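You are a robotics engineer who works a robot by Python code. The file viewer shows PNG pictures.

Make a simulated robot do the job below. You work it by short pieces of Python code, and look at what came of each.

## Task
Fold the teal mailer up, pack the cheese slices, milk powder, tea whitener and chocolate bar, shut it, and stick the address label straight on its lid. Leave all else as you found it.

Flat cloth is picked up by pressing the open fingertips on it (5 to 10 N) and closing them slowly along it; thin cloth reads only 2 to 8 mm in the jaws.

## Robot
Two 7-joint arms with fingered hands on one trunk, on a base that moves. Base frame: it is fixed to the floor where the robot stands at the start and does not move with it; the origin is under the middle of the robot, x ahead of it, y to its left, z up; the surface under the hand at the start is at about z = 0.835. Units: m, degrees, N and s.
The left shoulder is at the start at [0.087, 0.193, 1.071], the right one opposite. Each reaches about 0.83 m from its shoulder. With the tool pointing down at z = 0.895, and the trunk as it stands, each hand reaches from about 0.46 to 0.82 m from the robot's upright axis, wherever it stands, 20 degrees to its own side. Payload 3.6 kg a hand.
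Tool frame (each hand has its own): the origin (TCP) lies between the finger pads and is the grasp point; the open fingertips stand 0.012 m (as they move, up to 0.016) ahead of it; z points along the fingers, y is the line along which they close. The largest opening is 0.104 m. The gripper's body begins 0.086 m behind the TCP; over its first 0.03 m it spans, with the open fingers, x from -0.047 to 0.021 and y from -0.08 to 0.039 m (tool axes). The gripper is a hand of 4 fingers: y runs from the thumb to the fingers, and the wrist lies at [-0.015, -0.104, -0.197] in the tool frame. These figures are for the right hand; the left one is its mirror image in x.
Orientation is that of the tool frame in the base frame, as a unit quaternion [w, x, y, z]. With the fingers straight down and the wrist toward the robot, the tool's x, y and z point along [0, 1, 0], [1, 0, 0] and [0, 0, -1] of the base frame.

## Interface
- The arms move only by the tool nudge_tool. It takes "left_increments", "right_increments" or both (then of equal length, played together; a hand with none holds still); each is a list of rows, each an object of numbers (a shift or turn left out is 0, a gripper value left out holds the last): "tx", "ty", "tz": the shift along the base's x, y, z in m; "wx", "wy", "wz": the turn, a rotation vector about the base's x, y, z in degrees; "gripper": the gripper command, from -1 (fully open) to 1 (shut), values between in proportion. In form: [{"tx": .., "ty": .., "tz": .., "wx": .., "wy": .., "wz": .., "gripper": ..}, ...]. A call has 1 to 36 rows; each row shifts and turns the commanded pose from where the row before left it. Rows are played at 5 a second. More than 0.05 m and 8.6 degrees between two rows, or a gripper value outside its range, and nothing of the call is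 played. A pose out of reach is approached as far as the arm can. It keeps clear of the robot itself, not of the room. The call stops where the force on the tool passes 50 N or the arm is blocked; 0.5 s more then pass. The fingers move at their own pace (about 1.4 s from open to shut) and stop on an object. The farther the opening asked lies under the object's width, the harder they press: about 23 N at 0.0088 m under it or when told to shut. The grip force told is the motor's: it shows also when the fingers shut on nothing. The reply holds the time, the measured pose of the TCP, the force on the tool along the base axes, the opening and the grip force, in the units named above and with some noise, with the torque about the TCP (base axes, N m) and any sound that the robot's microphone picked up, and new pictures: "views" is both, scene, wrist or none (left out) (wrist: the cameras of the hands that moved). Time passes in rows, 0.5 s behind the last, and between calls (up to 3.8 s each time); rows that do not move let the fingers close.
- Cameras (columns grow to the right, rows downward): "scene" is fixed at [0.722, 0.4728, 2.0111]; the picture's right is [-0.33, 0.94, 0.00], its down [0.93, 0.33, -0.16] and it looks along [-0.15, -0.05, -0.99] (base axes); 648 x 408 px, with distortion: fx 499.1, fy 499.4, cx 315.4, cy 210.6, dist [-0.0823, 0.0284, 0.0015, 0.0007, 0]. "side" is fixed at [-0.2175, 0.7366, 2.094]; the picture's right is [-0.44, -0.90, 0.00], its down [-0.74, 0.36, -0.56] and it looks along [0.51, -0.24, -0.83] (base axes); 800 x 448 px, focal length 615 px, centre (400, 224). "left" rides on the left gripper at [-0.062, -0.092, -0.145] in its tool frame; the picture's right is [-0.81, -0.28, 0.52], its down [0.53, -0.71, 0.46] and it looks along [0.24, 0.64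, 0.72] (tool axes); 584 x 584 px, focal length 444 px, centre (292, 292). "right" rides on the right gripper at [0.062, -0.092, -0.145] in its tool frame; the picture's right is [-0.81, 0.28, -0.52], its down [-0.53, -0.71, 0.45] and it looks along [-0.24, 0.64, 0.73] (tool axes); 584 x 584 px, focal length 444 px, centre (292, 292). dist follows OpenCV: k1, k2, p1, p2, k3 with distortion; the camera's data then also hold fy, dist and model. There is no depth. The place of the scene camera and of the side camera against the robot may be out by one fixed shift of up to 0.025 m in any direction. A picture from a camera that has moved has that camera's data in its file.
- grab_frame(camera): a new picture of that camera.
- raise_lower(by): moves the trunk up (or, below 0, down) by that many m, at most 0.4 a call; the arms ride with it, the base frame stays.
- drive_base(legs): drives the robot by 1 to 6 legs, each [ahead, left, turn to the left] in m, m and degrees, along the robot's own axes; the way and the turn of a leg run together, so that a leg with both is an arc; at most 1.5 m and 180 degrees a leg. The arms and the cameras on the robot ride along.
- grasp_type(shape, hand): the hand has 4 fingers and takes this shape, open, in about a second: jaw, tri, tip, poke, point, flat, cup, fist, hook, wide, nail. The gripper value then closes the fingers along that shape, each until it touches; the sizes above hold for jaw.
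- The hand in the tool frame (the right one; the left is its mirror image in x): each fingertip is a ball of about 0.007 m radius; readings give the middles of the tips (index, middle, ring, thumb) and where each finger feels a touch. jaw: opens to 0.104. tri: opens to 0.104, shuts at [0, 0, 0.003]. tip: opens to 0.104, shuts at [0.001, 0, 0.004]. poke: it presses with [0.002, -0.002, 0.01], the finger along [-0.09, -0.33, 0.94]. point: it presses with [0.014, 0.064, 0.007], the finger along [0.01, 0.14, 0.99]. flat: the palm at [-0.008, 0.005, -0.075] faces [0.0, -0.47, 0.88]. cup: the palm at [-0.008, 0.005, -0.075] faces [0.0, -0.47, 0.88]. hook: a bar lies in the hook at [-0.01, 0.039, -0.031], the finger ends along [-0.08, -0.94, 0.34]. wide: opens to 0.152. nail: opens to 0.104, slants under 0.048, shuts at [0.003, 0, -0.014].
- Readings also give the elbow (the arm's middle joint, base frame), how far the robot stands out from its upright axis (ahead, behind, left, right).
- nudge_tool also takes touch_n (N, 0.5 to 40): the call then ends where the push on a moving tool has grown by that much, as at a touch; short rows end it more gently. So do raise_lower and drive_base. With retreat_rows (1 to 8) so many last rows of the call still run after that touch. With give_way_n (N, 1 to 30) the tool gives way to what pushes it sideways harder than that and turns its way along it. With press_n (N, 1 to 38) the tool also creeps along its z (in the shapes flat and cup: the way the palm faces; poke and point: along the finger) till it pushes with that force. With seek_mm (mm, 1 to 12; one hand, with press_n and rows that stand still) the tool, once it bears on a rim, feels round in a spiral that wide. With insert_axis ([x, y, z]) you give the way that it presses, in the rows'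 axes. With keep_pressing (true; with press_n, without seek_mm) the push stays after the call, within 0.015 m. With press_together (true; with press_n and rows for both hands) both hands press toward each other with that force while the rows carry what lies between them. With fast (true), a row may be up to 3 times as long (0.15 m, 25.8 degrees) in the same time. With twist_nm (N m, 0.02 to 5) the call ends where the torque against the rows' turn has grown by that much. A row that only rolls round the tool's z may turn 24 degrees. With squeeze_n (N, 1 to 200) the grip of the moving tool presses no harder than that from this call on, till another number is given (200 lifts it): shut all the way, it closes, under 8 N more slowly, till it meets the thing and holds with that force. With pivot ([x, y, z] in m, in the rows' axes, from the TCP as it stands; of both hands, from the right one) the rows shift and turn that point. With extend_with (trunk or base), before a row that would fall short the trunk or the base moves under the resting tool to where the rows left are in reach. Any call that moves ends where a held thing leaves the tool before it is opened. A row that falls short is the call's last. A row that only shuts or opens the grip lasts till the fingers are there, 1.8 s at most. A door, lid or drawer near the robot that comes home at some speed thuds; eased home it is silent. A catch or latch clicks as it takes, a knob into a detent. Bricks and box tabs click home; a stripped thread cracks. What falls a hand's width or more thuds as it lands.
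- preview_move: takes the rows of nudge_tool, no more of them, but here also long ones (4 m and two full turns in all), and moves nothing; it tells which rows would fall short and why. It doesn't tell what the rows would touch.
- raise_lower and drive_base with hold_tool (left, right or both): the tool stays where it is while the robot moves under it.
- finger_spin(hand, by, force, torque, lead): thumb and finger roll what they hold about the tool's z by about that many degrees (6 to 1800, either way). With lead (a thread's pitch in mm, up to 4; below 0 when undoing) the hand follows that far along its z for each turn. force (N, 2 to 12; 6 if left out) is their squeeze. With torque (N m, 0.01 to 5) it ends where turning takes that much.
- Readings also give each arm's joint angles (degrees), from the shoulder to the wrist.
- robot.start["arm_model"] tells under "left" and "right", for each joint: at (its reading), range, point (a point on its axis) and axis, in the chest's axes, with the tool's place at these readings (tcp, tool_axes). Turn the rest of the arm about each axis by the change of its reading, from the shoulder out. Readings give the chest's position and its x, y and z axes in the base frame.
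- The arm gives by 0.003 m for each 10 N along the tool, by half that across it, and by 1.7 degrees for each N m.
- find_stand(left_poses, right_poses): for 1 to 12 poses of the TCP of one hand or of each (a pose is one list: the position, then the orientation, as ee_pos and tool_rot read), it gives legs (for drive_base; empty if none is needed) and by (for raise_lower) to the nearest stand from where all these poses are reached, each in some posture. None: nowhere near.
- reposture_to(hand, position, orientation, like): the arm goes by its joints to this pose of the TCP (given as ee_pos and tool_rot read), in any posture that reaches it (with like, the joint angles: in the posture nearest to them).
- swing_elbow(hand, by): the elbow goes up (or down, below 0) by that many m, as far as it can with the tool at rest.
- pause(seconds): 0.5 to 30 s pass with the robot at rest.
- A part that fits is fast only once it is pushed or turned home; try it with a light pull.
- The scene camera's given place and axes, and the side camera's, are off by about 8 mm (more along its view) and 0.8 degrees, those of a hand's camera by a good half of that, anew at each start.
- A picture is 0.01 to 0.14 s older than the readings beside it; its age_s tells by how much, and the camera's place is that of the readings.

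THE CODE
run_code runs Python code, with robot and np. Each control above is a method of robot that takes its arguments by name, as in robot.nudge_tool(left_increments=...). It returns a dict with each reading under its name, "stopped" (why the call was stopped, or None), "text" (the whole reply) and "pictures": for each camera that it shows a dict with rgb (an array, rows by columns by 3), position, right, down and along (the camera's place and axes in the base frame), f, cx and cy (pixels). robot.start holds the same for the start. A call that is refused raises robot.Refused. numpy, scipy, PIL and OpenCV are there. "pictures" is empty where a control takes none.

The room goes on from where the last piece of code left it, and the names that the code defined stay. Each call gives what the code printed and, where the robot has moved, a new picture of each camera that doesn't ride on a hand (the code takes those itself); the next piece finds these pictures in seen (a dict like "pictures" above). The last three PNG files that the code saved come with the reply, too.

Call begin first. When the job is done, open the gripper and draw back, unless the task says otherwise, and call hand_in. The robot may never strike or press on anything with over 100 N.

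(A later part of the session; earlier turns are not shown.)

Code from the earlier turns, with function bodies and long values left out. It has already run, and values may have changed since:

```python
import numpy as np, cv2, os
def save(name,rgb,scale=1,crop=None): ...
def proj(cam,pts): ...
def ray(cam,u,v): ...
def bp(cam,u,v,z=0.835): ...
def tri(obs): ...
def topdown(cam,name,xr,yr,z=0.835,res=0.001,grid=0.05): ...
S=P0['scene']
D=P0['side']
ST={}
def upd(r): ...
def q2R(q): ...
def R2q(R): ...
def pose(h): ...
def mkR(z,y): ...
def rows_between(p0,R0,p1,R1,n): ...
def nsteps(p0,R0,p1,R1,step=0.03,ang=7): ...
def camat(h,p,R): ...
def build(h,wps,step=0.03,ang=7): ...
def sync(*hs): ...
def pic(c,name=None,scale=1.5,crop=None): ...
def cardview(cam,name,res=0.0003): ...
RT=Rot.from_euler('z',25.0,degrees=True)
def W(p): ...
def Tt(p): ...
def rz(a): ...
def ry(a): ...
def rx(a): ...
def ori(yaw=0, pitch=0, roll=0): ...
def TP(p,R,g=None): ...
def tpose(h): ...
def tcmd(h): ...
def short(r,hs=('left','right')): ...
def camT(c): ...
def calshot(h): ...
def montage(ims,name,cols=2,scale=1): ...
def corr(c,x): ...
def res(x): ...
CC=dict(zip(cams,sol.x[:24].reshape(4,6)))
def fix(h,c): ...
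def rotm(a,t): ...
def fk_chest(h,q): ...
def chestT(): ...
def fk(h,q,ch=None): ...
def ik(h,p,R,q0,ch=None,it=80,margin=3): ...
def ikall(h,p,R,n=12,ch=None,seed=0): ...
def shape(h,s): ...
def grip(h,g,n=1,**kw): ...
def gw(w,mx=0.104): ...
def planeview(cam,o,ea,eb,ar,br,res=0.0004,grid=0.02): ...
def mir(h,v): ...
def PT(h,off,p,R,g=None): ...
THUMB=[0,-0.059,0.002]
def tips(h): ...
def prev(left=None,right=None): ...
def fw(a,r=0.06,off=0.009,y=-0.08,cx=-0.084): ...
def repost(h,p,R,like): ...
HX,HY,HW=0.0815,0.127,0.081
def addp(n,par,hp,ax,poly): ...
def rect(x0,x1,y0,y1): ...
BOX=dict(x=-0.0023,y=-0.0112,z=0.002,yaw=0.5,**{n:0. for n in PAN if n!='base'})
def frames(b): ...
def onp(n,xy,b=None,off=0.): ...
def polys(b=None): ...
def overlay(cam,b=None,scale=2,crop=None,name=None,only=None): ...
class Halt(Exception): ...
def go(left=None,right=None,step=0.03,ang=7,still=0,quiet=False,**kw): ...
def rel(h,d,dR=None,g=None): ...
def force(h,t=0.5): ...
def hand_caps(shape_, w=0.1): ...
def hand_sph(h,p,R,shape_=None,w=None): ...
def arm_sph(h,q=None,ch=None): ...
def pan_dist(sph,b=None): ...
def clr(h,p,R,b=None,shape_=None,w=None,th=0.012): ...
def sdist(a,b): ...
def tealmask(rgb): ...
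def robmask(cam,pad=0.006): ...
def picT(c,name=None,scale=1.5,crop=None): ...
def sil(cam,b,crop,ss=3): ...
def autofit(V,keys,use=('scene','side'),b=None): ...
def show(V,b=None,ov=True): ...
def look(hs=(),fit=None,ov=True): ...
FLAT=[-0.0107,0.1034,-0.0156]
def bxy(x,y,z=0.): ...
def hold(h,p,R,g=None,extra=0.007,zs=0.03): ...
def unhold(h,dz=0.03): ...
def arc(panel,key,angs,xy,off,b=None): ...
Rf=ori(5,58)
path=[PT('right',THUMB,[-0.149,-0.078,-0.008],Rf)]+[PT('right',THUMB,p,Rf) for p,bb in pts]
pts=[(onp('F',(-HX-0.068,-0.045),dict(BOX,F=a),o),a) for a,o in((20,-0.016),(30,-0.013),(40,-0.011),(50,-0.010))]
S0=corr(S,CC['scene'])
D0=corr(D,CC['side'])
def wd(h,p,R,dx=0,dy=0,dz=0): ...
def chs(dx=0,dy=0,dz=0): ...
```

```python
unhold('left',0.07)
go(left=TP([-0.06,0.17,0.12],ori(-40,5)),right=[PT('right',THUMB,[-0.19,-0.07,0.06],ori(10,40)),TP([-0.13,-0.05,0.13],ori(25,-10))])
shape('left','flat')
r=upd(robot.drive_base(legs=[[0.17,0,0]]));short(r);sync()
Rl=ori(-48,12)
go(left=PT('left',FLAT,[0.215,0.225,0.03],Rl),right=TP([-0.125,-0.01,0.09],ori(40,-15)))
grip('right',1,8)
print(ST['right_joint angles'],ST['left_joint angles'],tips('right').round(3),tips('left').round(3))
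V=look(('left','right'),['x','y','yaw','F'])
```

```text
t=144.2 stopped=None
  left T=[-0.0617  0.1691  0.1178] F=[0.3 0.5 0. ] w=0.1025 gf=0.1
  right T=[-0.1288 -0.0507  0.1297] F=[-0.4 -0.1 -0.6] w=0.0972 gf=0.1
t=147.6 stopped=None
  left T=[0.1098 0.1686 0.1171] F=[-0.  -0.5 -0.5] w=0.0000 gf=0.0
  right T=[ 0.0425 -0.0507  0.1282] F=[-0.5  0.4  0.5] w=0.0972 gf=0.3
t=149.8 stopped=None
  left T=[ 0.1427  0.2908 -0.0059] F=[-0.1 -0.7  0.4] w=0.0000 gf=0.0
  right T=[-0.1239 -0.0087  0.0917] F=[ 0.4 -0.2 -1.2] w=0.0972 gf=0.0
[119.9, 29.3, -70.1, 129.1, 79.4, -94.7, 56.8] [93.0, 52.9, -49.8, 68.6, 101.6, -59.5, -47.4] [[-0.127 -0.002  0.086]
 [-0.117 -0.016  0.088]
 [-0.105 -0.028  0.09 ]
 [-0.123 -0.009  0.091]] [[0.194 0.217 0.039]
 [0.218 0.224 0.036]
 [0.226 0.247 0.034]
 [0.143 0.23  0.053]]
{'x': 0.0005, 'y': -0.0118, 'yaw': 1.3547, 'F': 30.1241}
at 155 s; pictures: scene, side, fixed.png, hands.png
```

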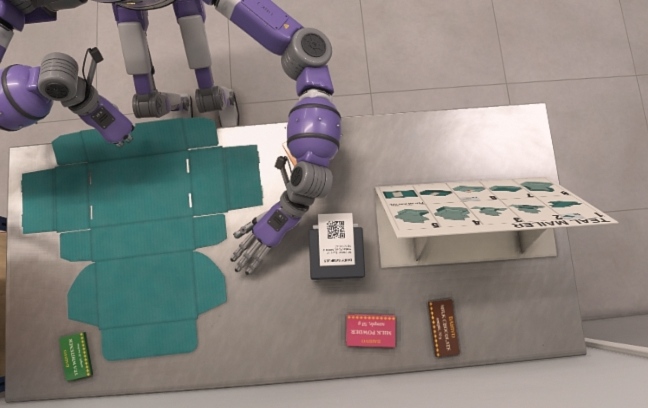

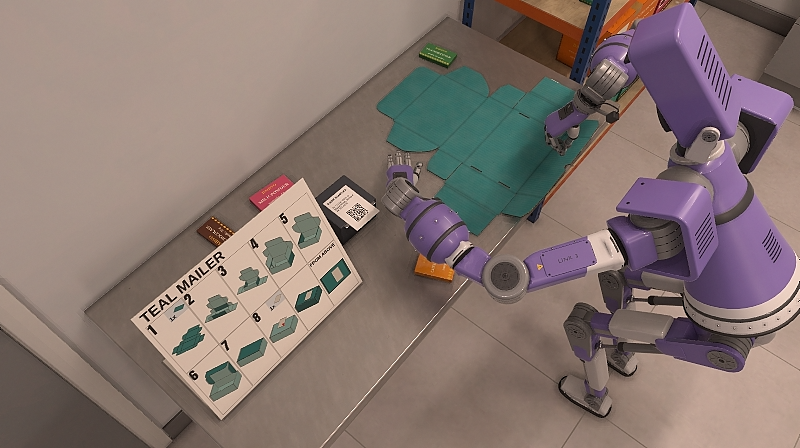

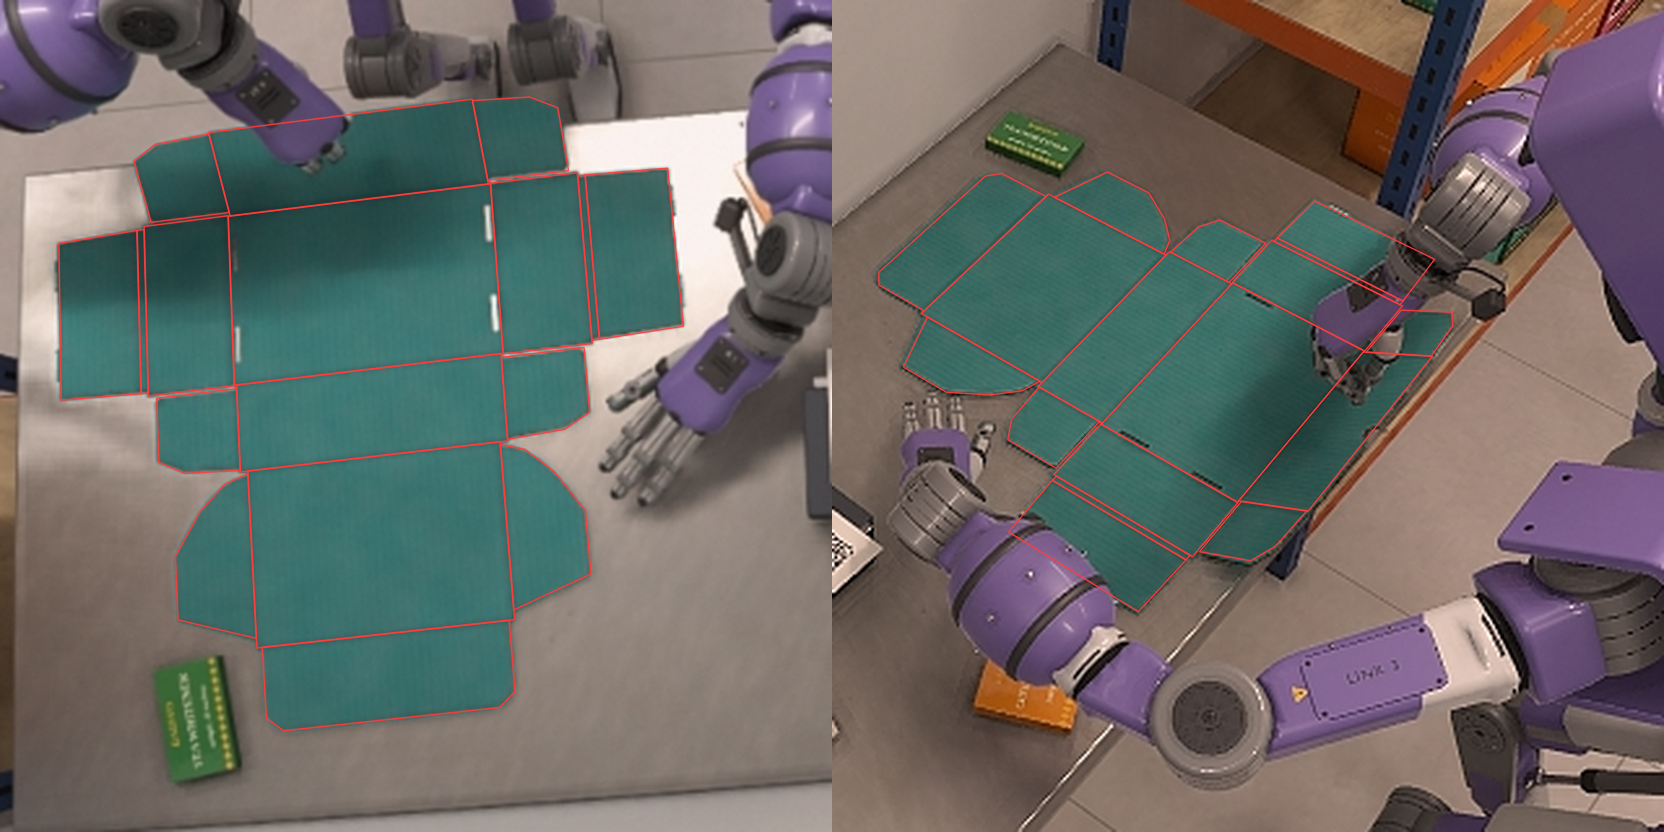

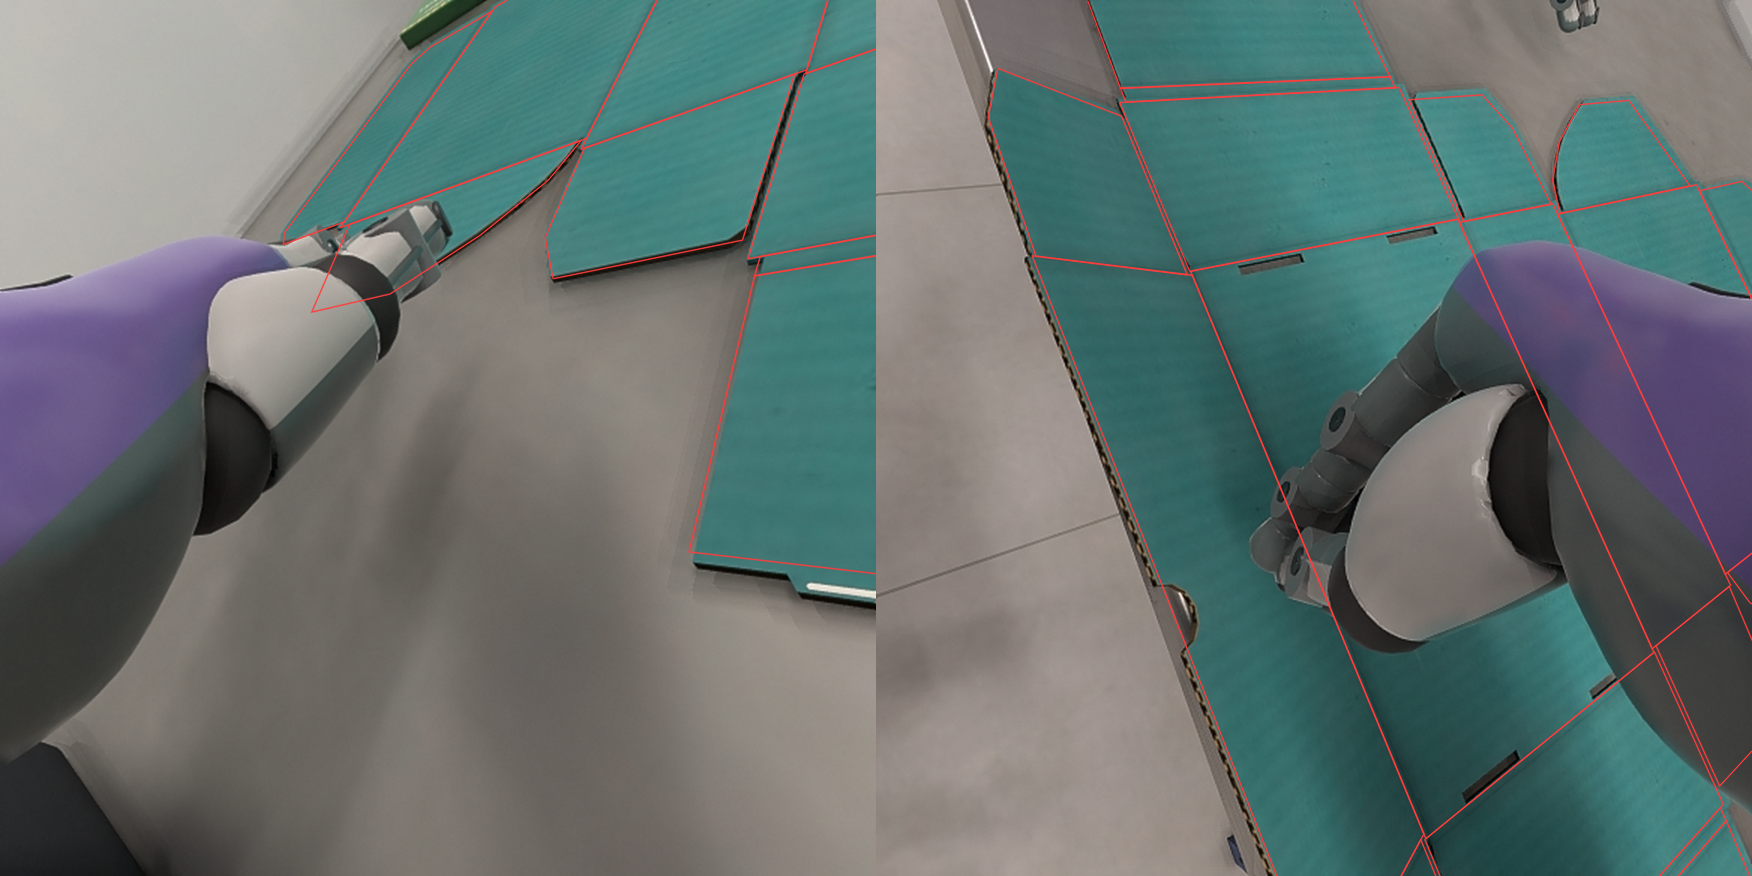

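```python
print(Tt(ST['left_elbow']).round(3))
r=upd(robot.swing_elbow(hand='left',by=0.08));short(r,['left']);print(Tt(ST['left_elbow']).round(3),ST['left_joint angles'])
Rr=tcmd('right')[1];MID=[-0.006,0.002,0.004]
for a in(36,22,12):
    p=onp('F',(-HX-0.06,-0.0),dict(BOX,F=a),0.009)
    go(right=PT('right',MID,p,Rr),step=0.008,still=3)
b=dict(BOX,pitch=-8,z=0.013)
V={c:picT(c) for c in('scene','side','left','right')};show(V,b)
```

```text
[-0.229  0.423  0.143]
t=157.1 stopped=None
  left T=[ 0.1428  0.2907 -0.0056] F=[0.3 0.5 0.6] w=0.0000 gf=0.0
[-0.226  0.434  0.223] [121.0, 57.2, -99.9, 68.3, 134.3, -43.3, -58.7]
t=158.9 stopped=None
  right T=[-0.1297 -0.0108  0.0491] F=[ 0.1  0.1 -0.1] w=0.0001 gf=22.9
t=160.0 stopped=None
  right T=[-0.1378 -0.0107  0.0372] F=[0.3 0.3 0.9] w=0.0001 gf=23.1
t=161.1 stopped=None
  right T=[-0.1424 -0.0101  0.03  ] F=[ 0.6 -0.4  1.9] w=0.0001 gf=23.0
at 161 s; pictures: scene, side, fixed.png, hands.png
```

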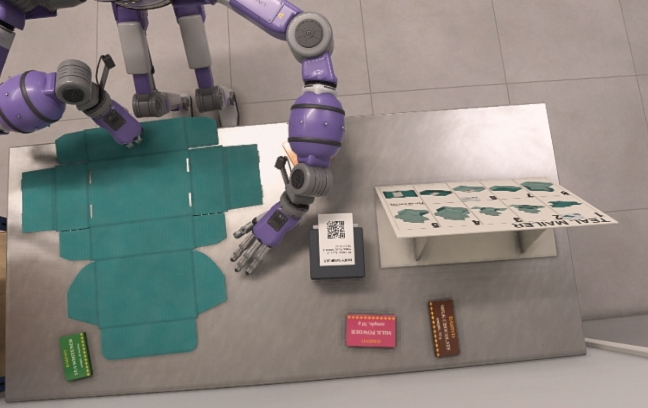

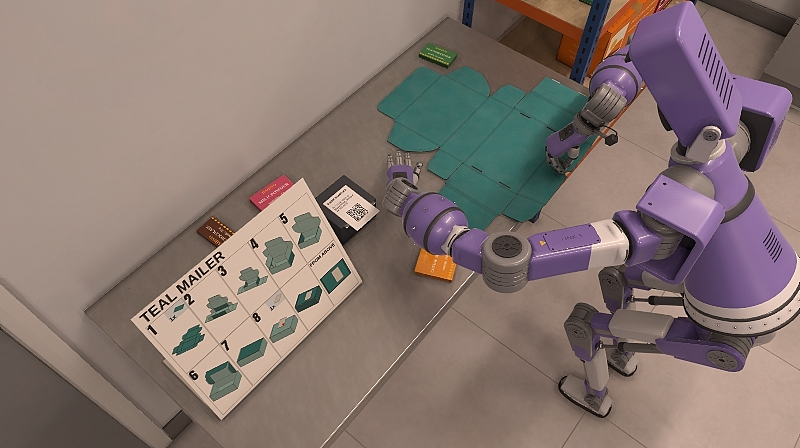

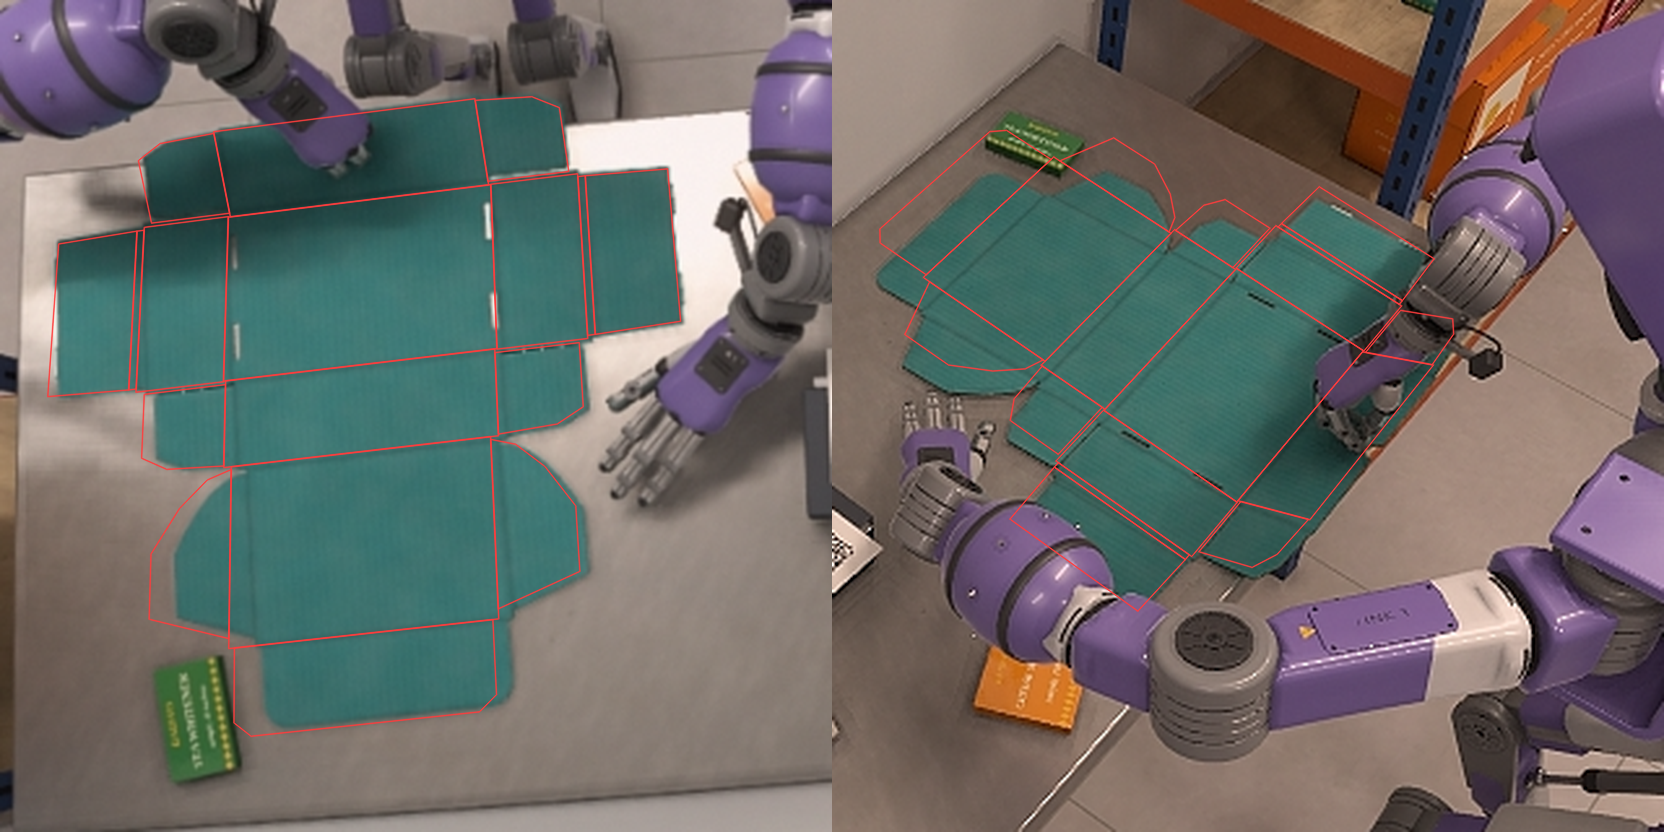

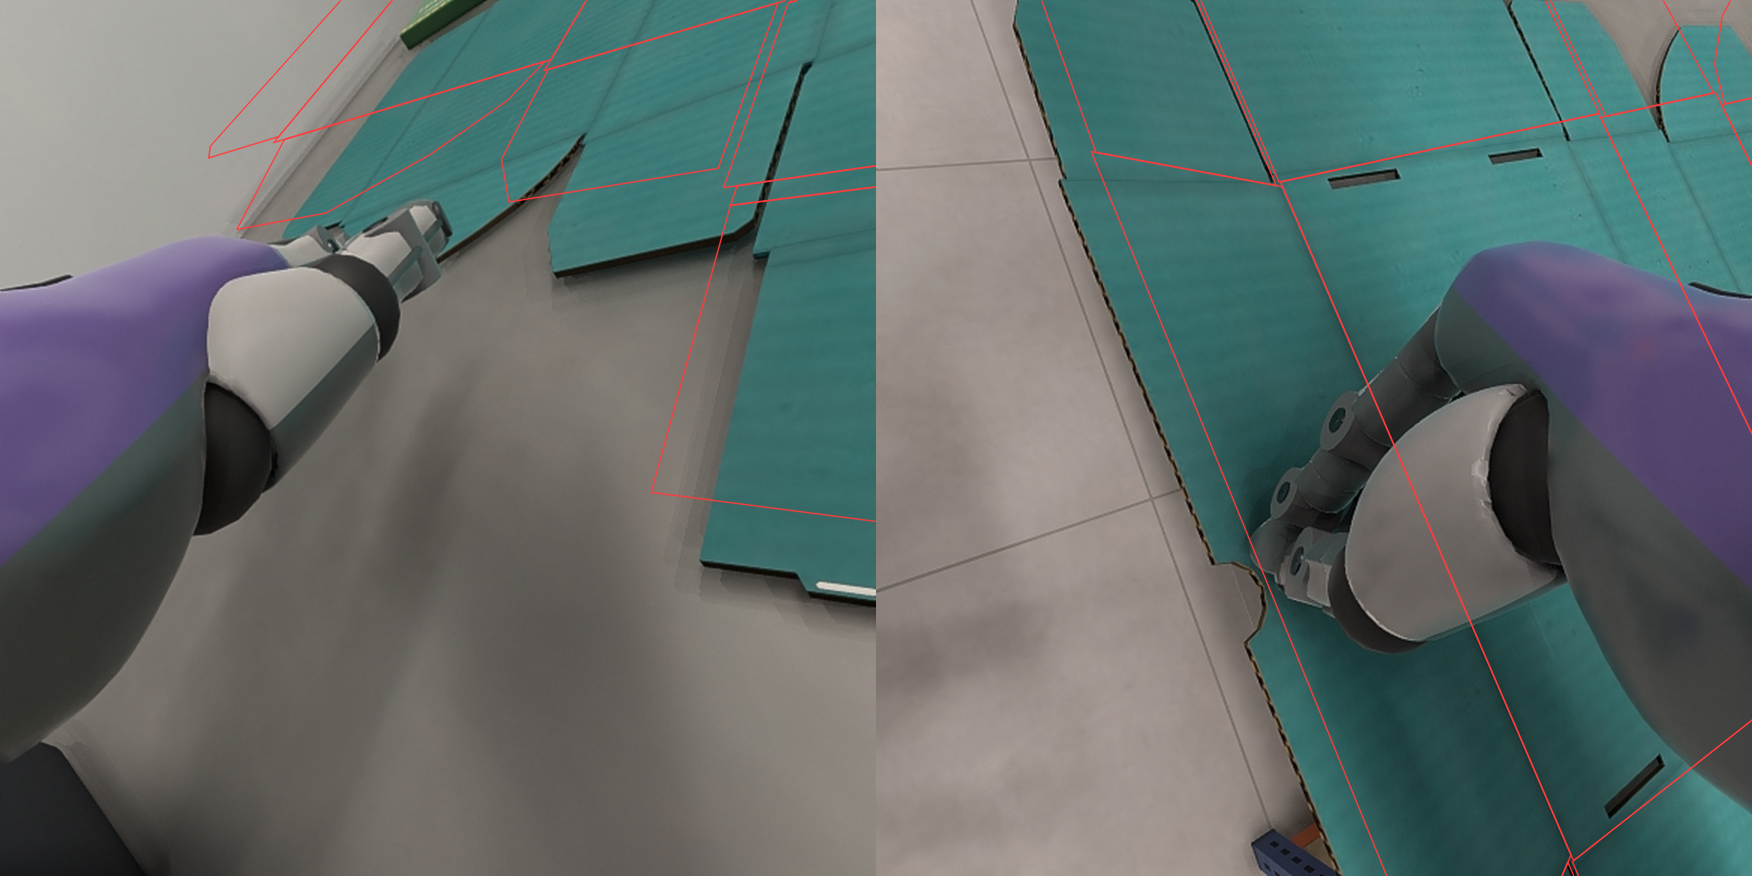

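```python
for d in([-0.002,0,-0.007],[-0.001,0,-0.005],[-0.001,0,-0.003]):
    go(right=rel('right',d),step=0.004,still=3)
print(tips('right').round(3),ST.get('right_touch'))
V={c:picT(c) for c in('scene','side','left','right')};show(V,dict(BOX,F=5))
```

```text
t=162.2 stopped=None
  right T=[-0.1444 -0.0107  0.0218] F=[1.3 0.1 2.1] w=0.0001 gf=23.5
t=163.3 stopped=None
  right T=[-0.1451 -0.0095  0.0172] F=[ 1.1 -0.6  2.4] w=0.0001 gf=22.9
  !! right off by [0.0007 0.0007 0.0029], 0.3 deg
t=164.2 stopped=None
  right T=[-0.1457 -0.0103  0.0156] F=[1.6 0.4 4.2] w=0.0001 gf=22.7
[[-0.15  -0.004  0.011]
 [-0.139 -0.018  0.012]
 [-0.126 -0.029  0.014]
 [-0.144 -0.01   0.015]] [None, None, None, [0.0001, -0.0537, 0.0022]]
at 164 s; pictures: scene, side, fixed.png, hands.png
```

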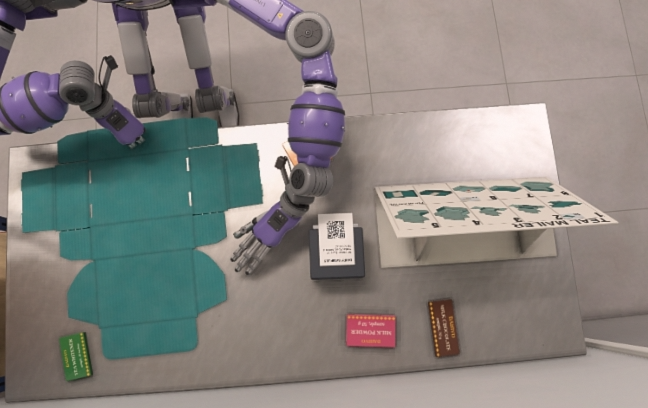

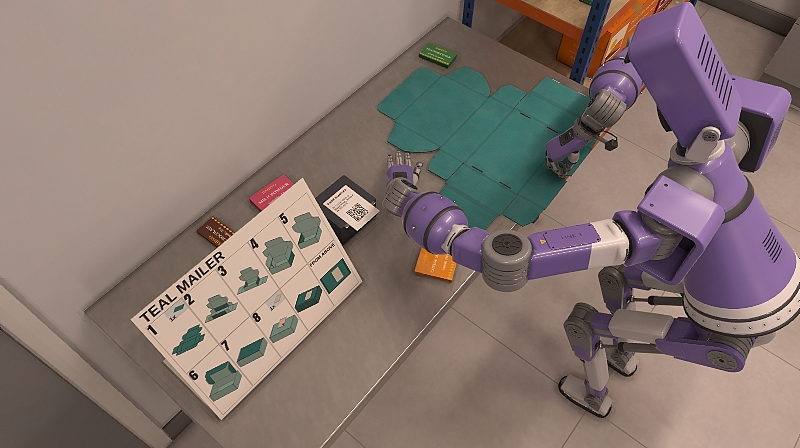

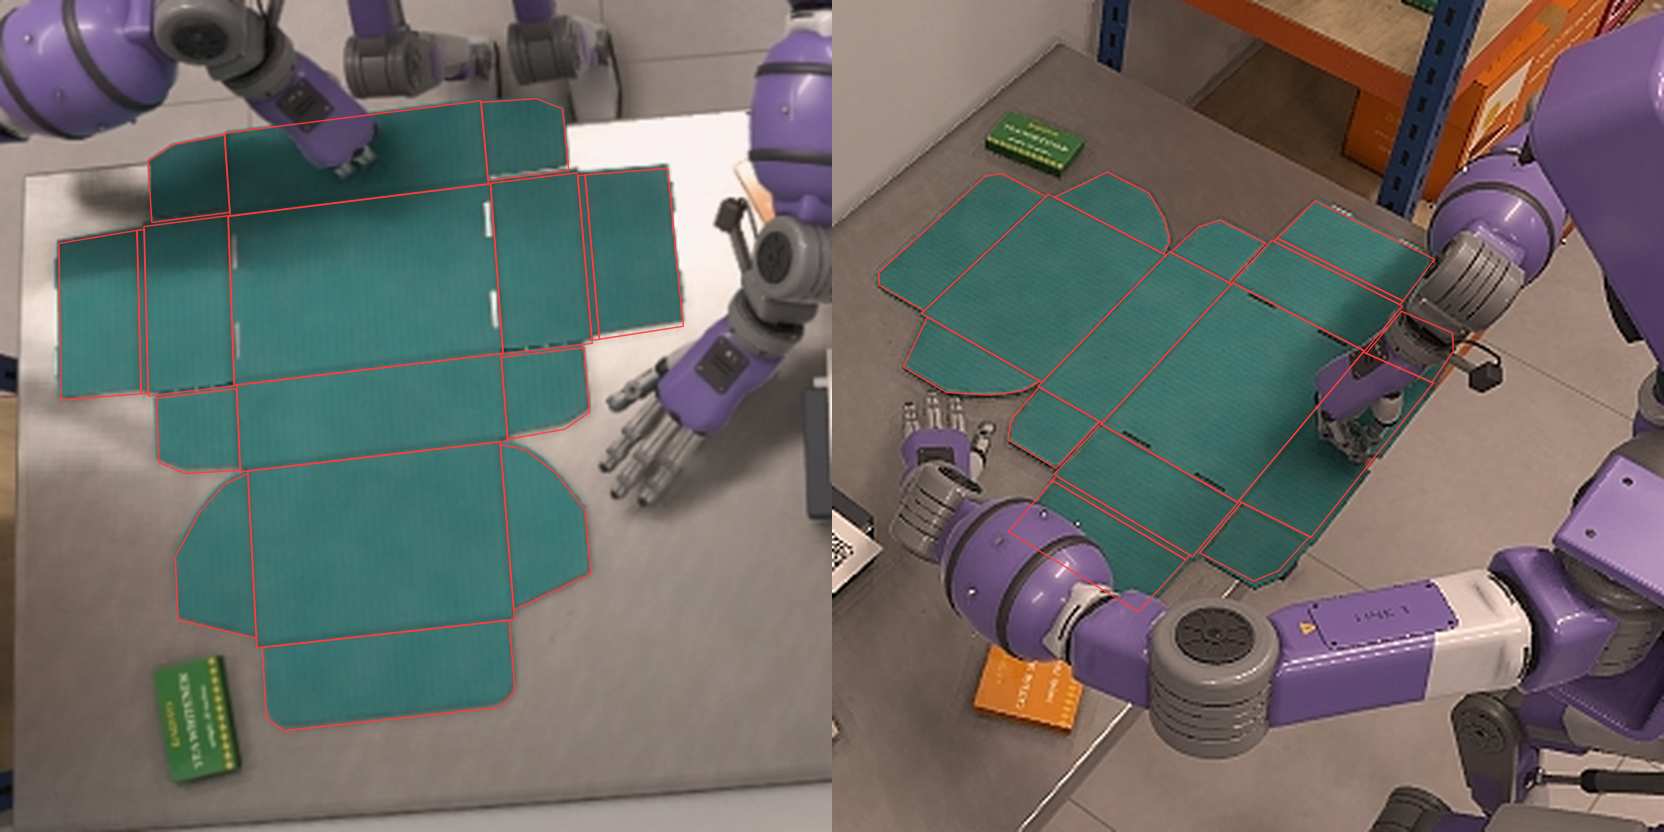

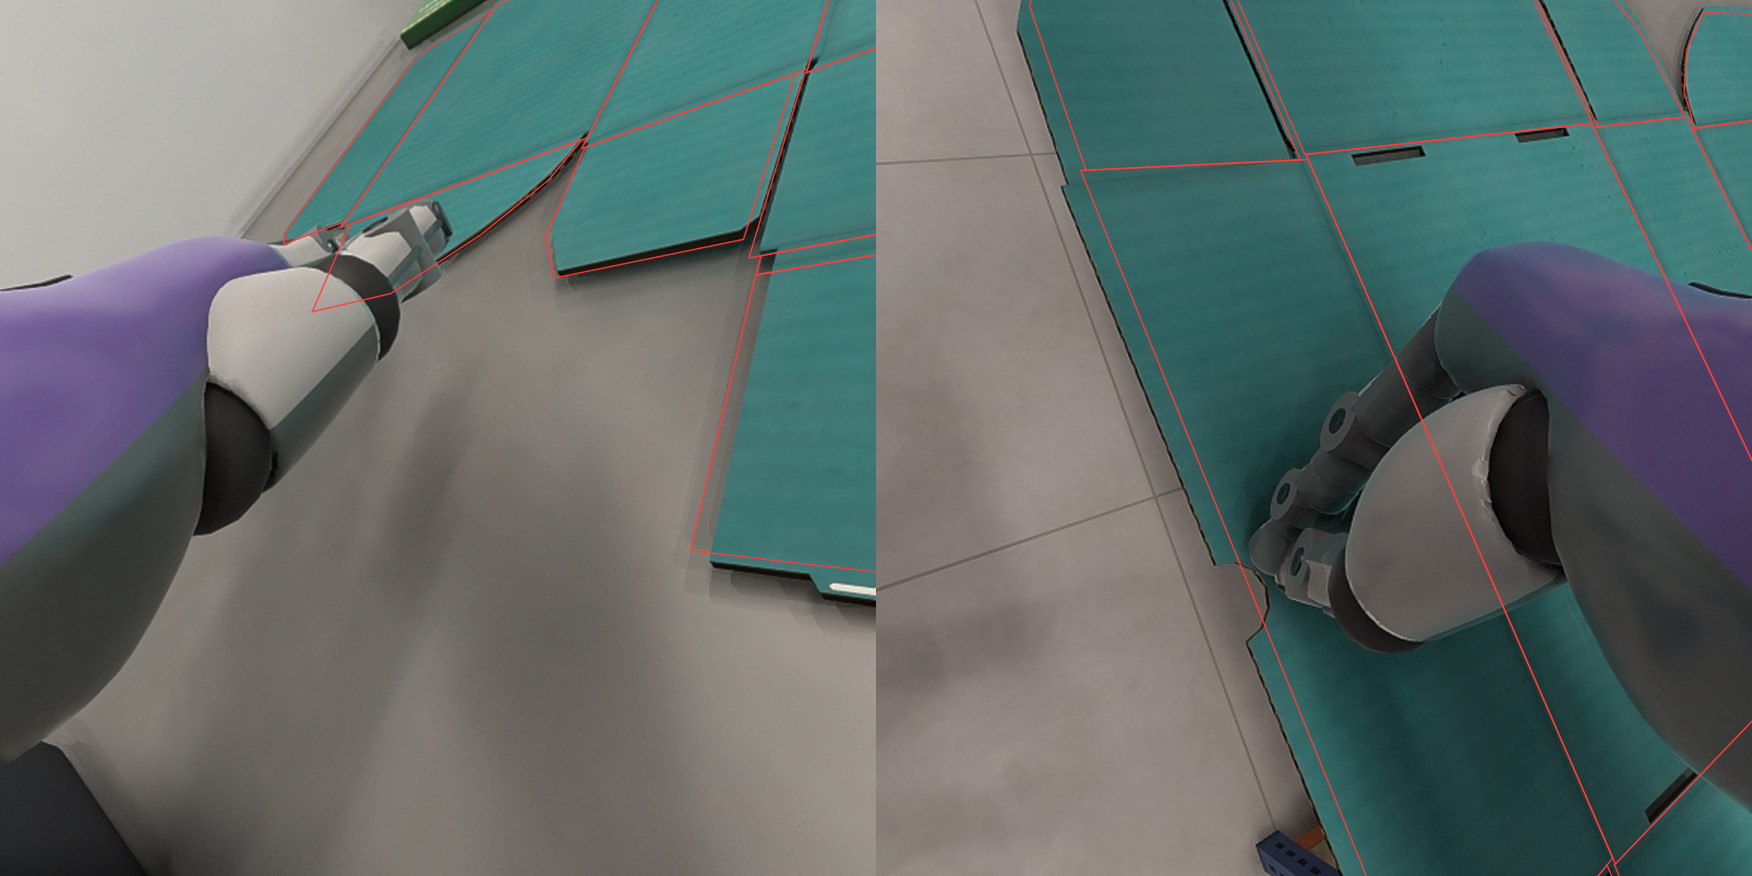

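```python
go(right=rel('right',[0.008,0,0.045]),step=0.012)
go(right=TP([-0.03,-0.012,0.08],ori(70,0),-1),still=4)
V=look((),['x','y','yaw','F'])
hold('right',bxy(0.02,0.0),ori(75),None,0.004)
go(right=rel('right',[-0.04,0,0]),step=0.006,still=3)
BOX['x']-=0.038
V=look(('right',),['x','y','yaw','F'])
```

```text
t=165.5 stopped=None
  right T=[-0.1398 -0.0109  0.0599] F=[-0.9 -0.1  0. ] w=0.0001 gf=23.0
t=167.9 stopped=None
  right T=[-0.0313 -0.0102  0.0813] F=[-0. -0.  0.] w=0.1031 gf=0.0
{'x': -0.0022, 'y': -0.0121, 'yaw': 1.5154, 'F': 9.6107}
  !! right off by [-0.0004  0.0007  0.0031], 0.2 deg
t=171.8 stopped=stopped in row 9 (right hand): the force on the tool changed by as much as was asked; the commanded pose now lies on the row's line, as far along as the tool got
  right T=[ 0.017  -0.0102  0.0154] F=[-0.5  0.6  0.8] w=0.1029 gf=0.0
  # right_touch: [-, [-0.0086, 0.0619, 0.0104], -, -]
  # stopped in row 9 (right hand): the force on the tool changed by as much as was asked; the commanded pose now lies on the row's line, as far along as the tool got
t=172.6 stopped=None
  right T=[ 0.0163 -0.0093  0.0139] F=[-0.6 -0.7  6.1] w=0.1029 gf=0.0
  # right_touch: [-, [-0.0085, 0.0625, 0.0114], -, -]
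t=174.7 stopped=None
  right T=[-0.0225 -0.0102  0.0137] F=[1.8 0.6 4.9] w=0.1030 gf=0.0
  # right_touch: [-, [-0.0091, 0.0615, 0.0109], -, -]
{'x': -0.0024, 'y': -0.012, 'yaw': 1.4869, 'F': 10.9958}
at 175 s; pictures: scene, side, fixed.png, hands.png
```

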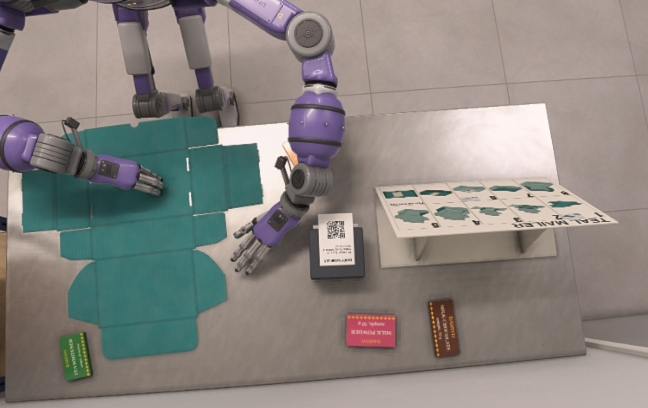

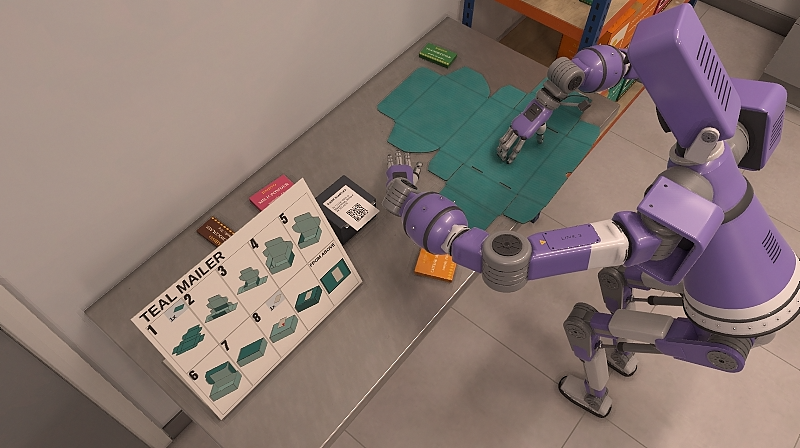

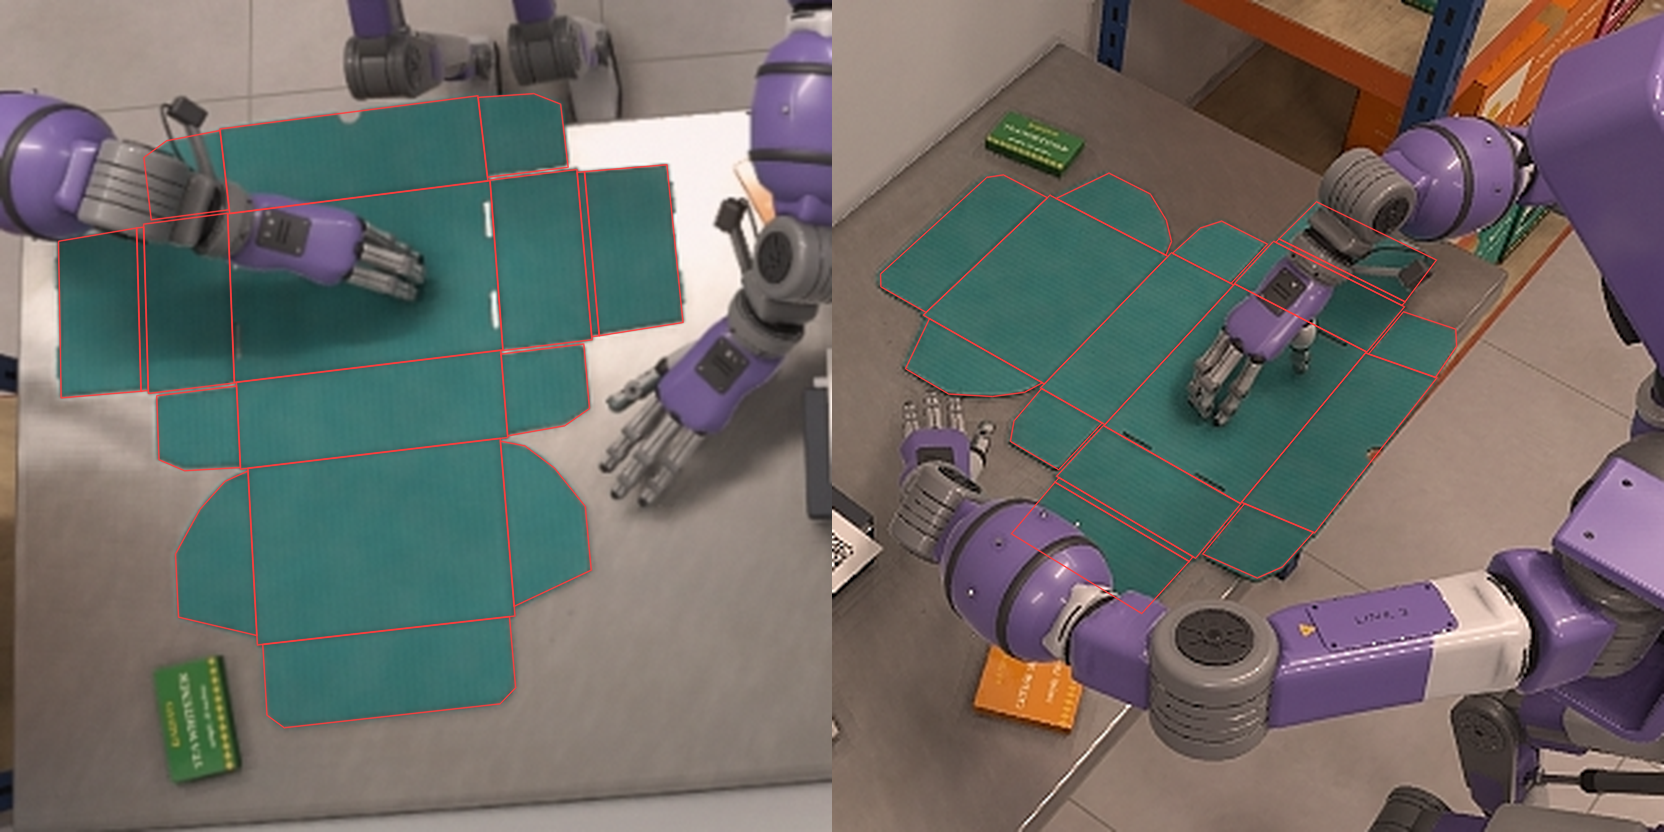

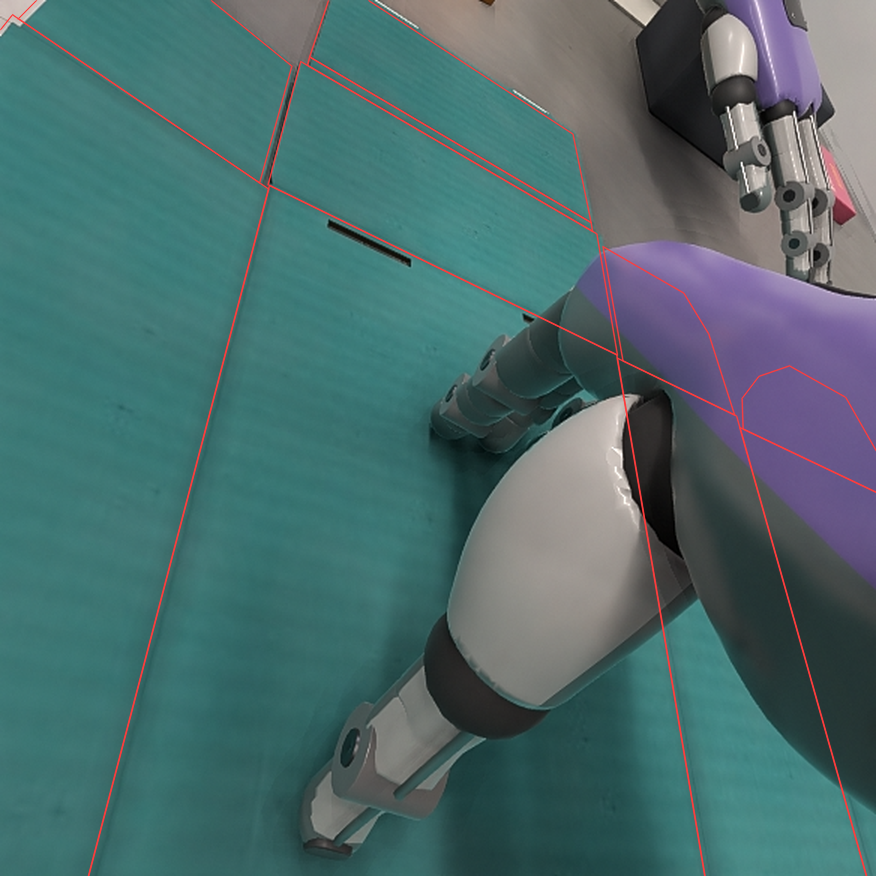

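```python
unhold('right',0.07)
go(right=TP([-0.04,-0.20,0.12],ori(30,0)))
Rl=ori(-80,10)
go(left=[PT('left',FLAT,[0.15,0.15,0.06],ori(-60,10)),PT('left',FLAT,[0.04,-0.015,0.035],Rl)])
go(left=PT('left',FLAT,[0.04,-0.015,0.0],Rl),step=0.003,touch_n=2.5)
go(left=rel('left',[0,0,-0.004]),still=3)
print(tips('left').round(4))
go(left=rel('left',[-0.03,0,0]),step=0.006,still=3)
BOX['x']-=0.015
V=look((),['x','y','yaw','F'])
```

```text
!! right off by [-0.0006 -0.002  -0.0028], 0.5 deg
t=178.8 stopped=None
  right T=[-0.0401 -0.2003  0.1177] F=[0.3 1.4 0.2] w=0.1030 gf=0.1
t=180.9 stopped=None
  left T=[0.0132 0.0804 0.0027] F=[-0.2 -0.1  0.2] w=0.0000 gf=0.2
t=184.0 stopped=stopped in row 12 (left hand): the force on the tool changed by as much as was asked; the commanded pose now lies on the row's line, as far along as the tool got
  left T=[ 0.013   0.081  -0.0286] F=[0.1 0.9 1.5] w=0.0000 gf=0.0
  # left_touch: [-, [0.0108, 0.1047, -0.0128], -, -]
  # stopped in row 12 (left hand): the force on the tool changed by as much as was asked; the commanded pose now lies on the row's line, as far along as the tool got
t=185.3 stopped=None
  left T=[ 0.0134  0.0804 -0.0318] F=[ 0.2 -0.   2.9] w=0.0000 gf=0.1
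  # left_touch: [-, [0.0108, 0.1067, -0.0161], -, -]
[[ 0.0173 -0.0107  0.0111]
 [ 0.0423 -0.0174  0.0086]
 [ 0.0625 -0.0032  0.0098]
 [-0.0189  0.0271  0.0252]]
t=187.4 stopped=None
  left T=[-0.0171  0.0796 -0.0312] F=[ 1.8 -0.4  4.3] w=0.0000 gf=0.1
  # left_touch: [-, [0.0087, 0.1041, -0.0161], -, -]
{'x': -0.0095, 'y': -0.0117, 'yaw': 1.4761, 'F': 10.0455}
at 187 s; pictures: scene, side, fixed.png
```

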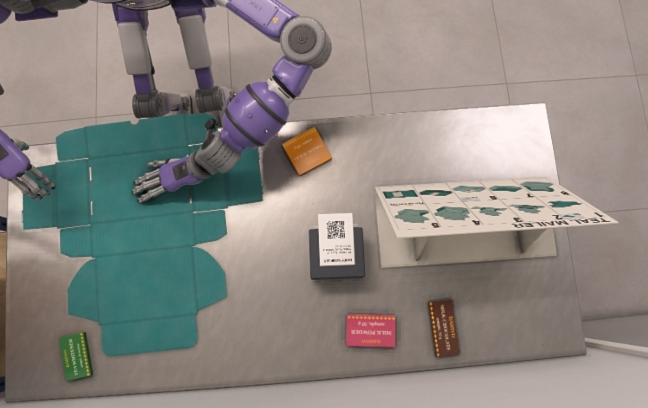

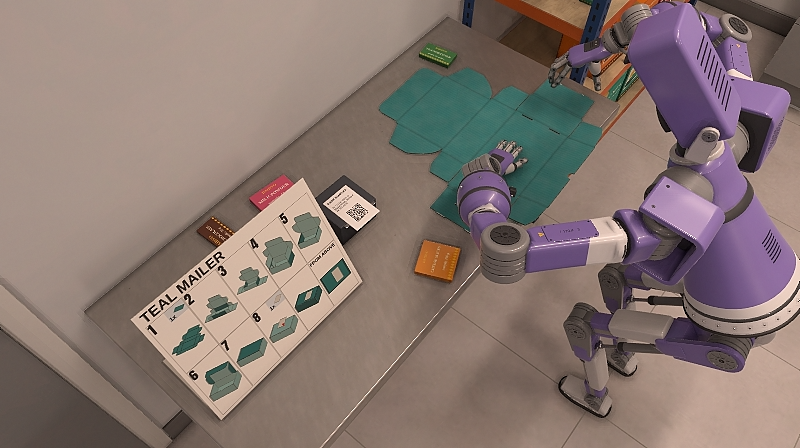

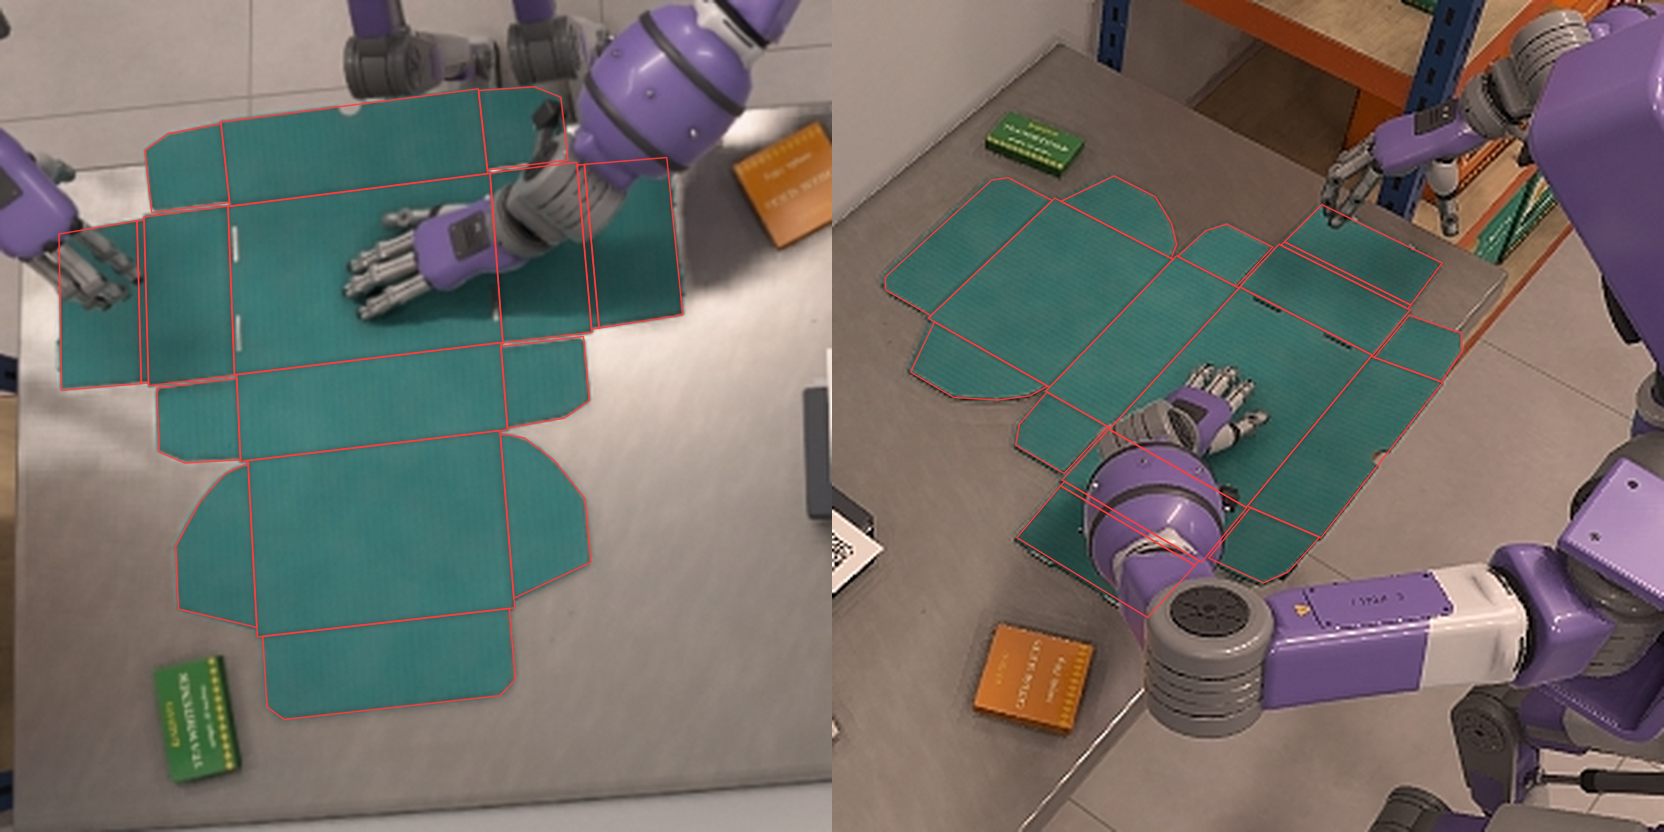

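```python
print(tips('left').round(4))
go(left=rel('left',[0,0,-0.004]),still=2)
go(left=rel('left',[-0.03,0,0]),step=0.006,still=3)
print(tips('left').round(4))
BOX['x']-=0.015
V=look((),['x','y','yaw','F'])
```

```text
[[-0.0125 -0.0116  0.0115]
 [ 0.0097 -0.0165  0.0091]
 [ 0.0326 -0.0037  0.0101]
 [-0.0489  0.026   0.0258]]
t=188.5 stopped=None
  left T=[-0.0173  0.0803 -0.0338] F=[0.1 1.2 6.5] w=0.0000 gf=0.0
  # left_touch: [-, [0.0093, 0.1068, -0.0173], [0.0321, 0.0968, -0.0174], -]
  !! left off by [ 0.0022 -0.0014  0.0032], 1.1 deg
t=190.3 stopped=None
  left T=[-0.0449  0.0796 -0.0334] F=[ 3.1 -0.2  6.6] w=0.0000 gf=0.1
  # left_touch: [-, [0.0108, 0.106, -0.0163], -, -]
[[-0.0407 -0.0107  0.0098]
 [-0.0151 -0.0184  0.0074]
 [ 0.0039 -0.0044  0.0094]
 [-0.0768  0.0265  0.024 ]]
{'x': -0.0194, 'y': -0.0113, 'yaw': 1.1947, 'F': 11.8101}
at 190 s; pictures: scene, side, fixed.png
```

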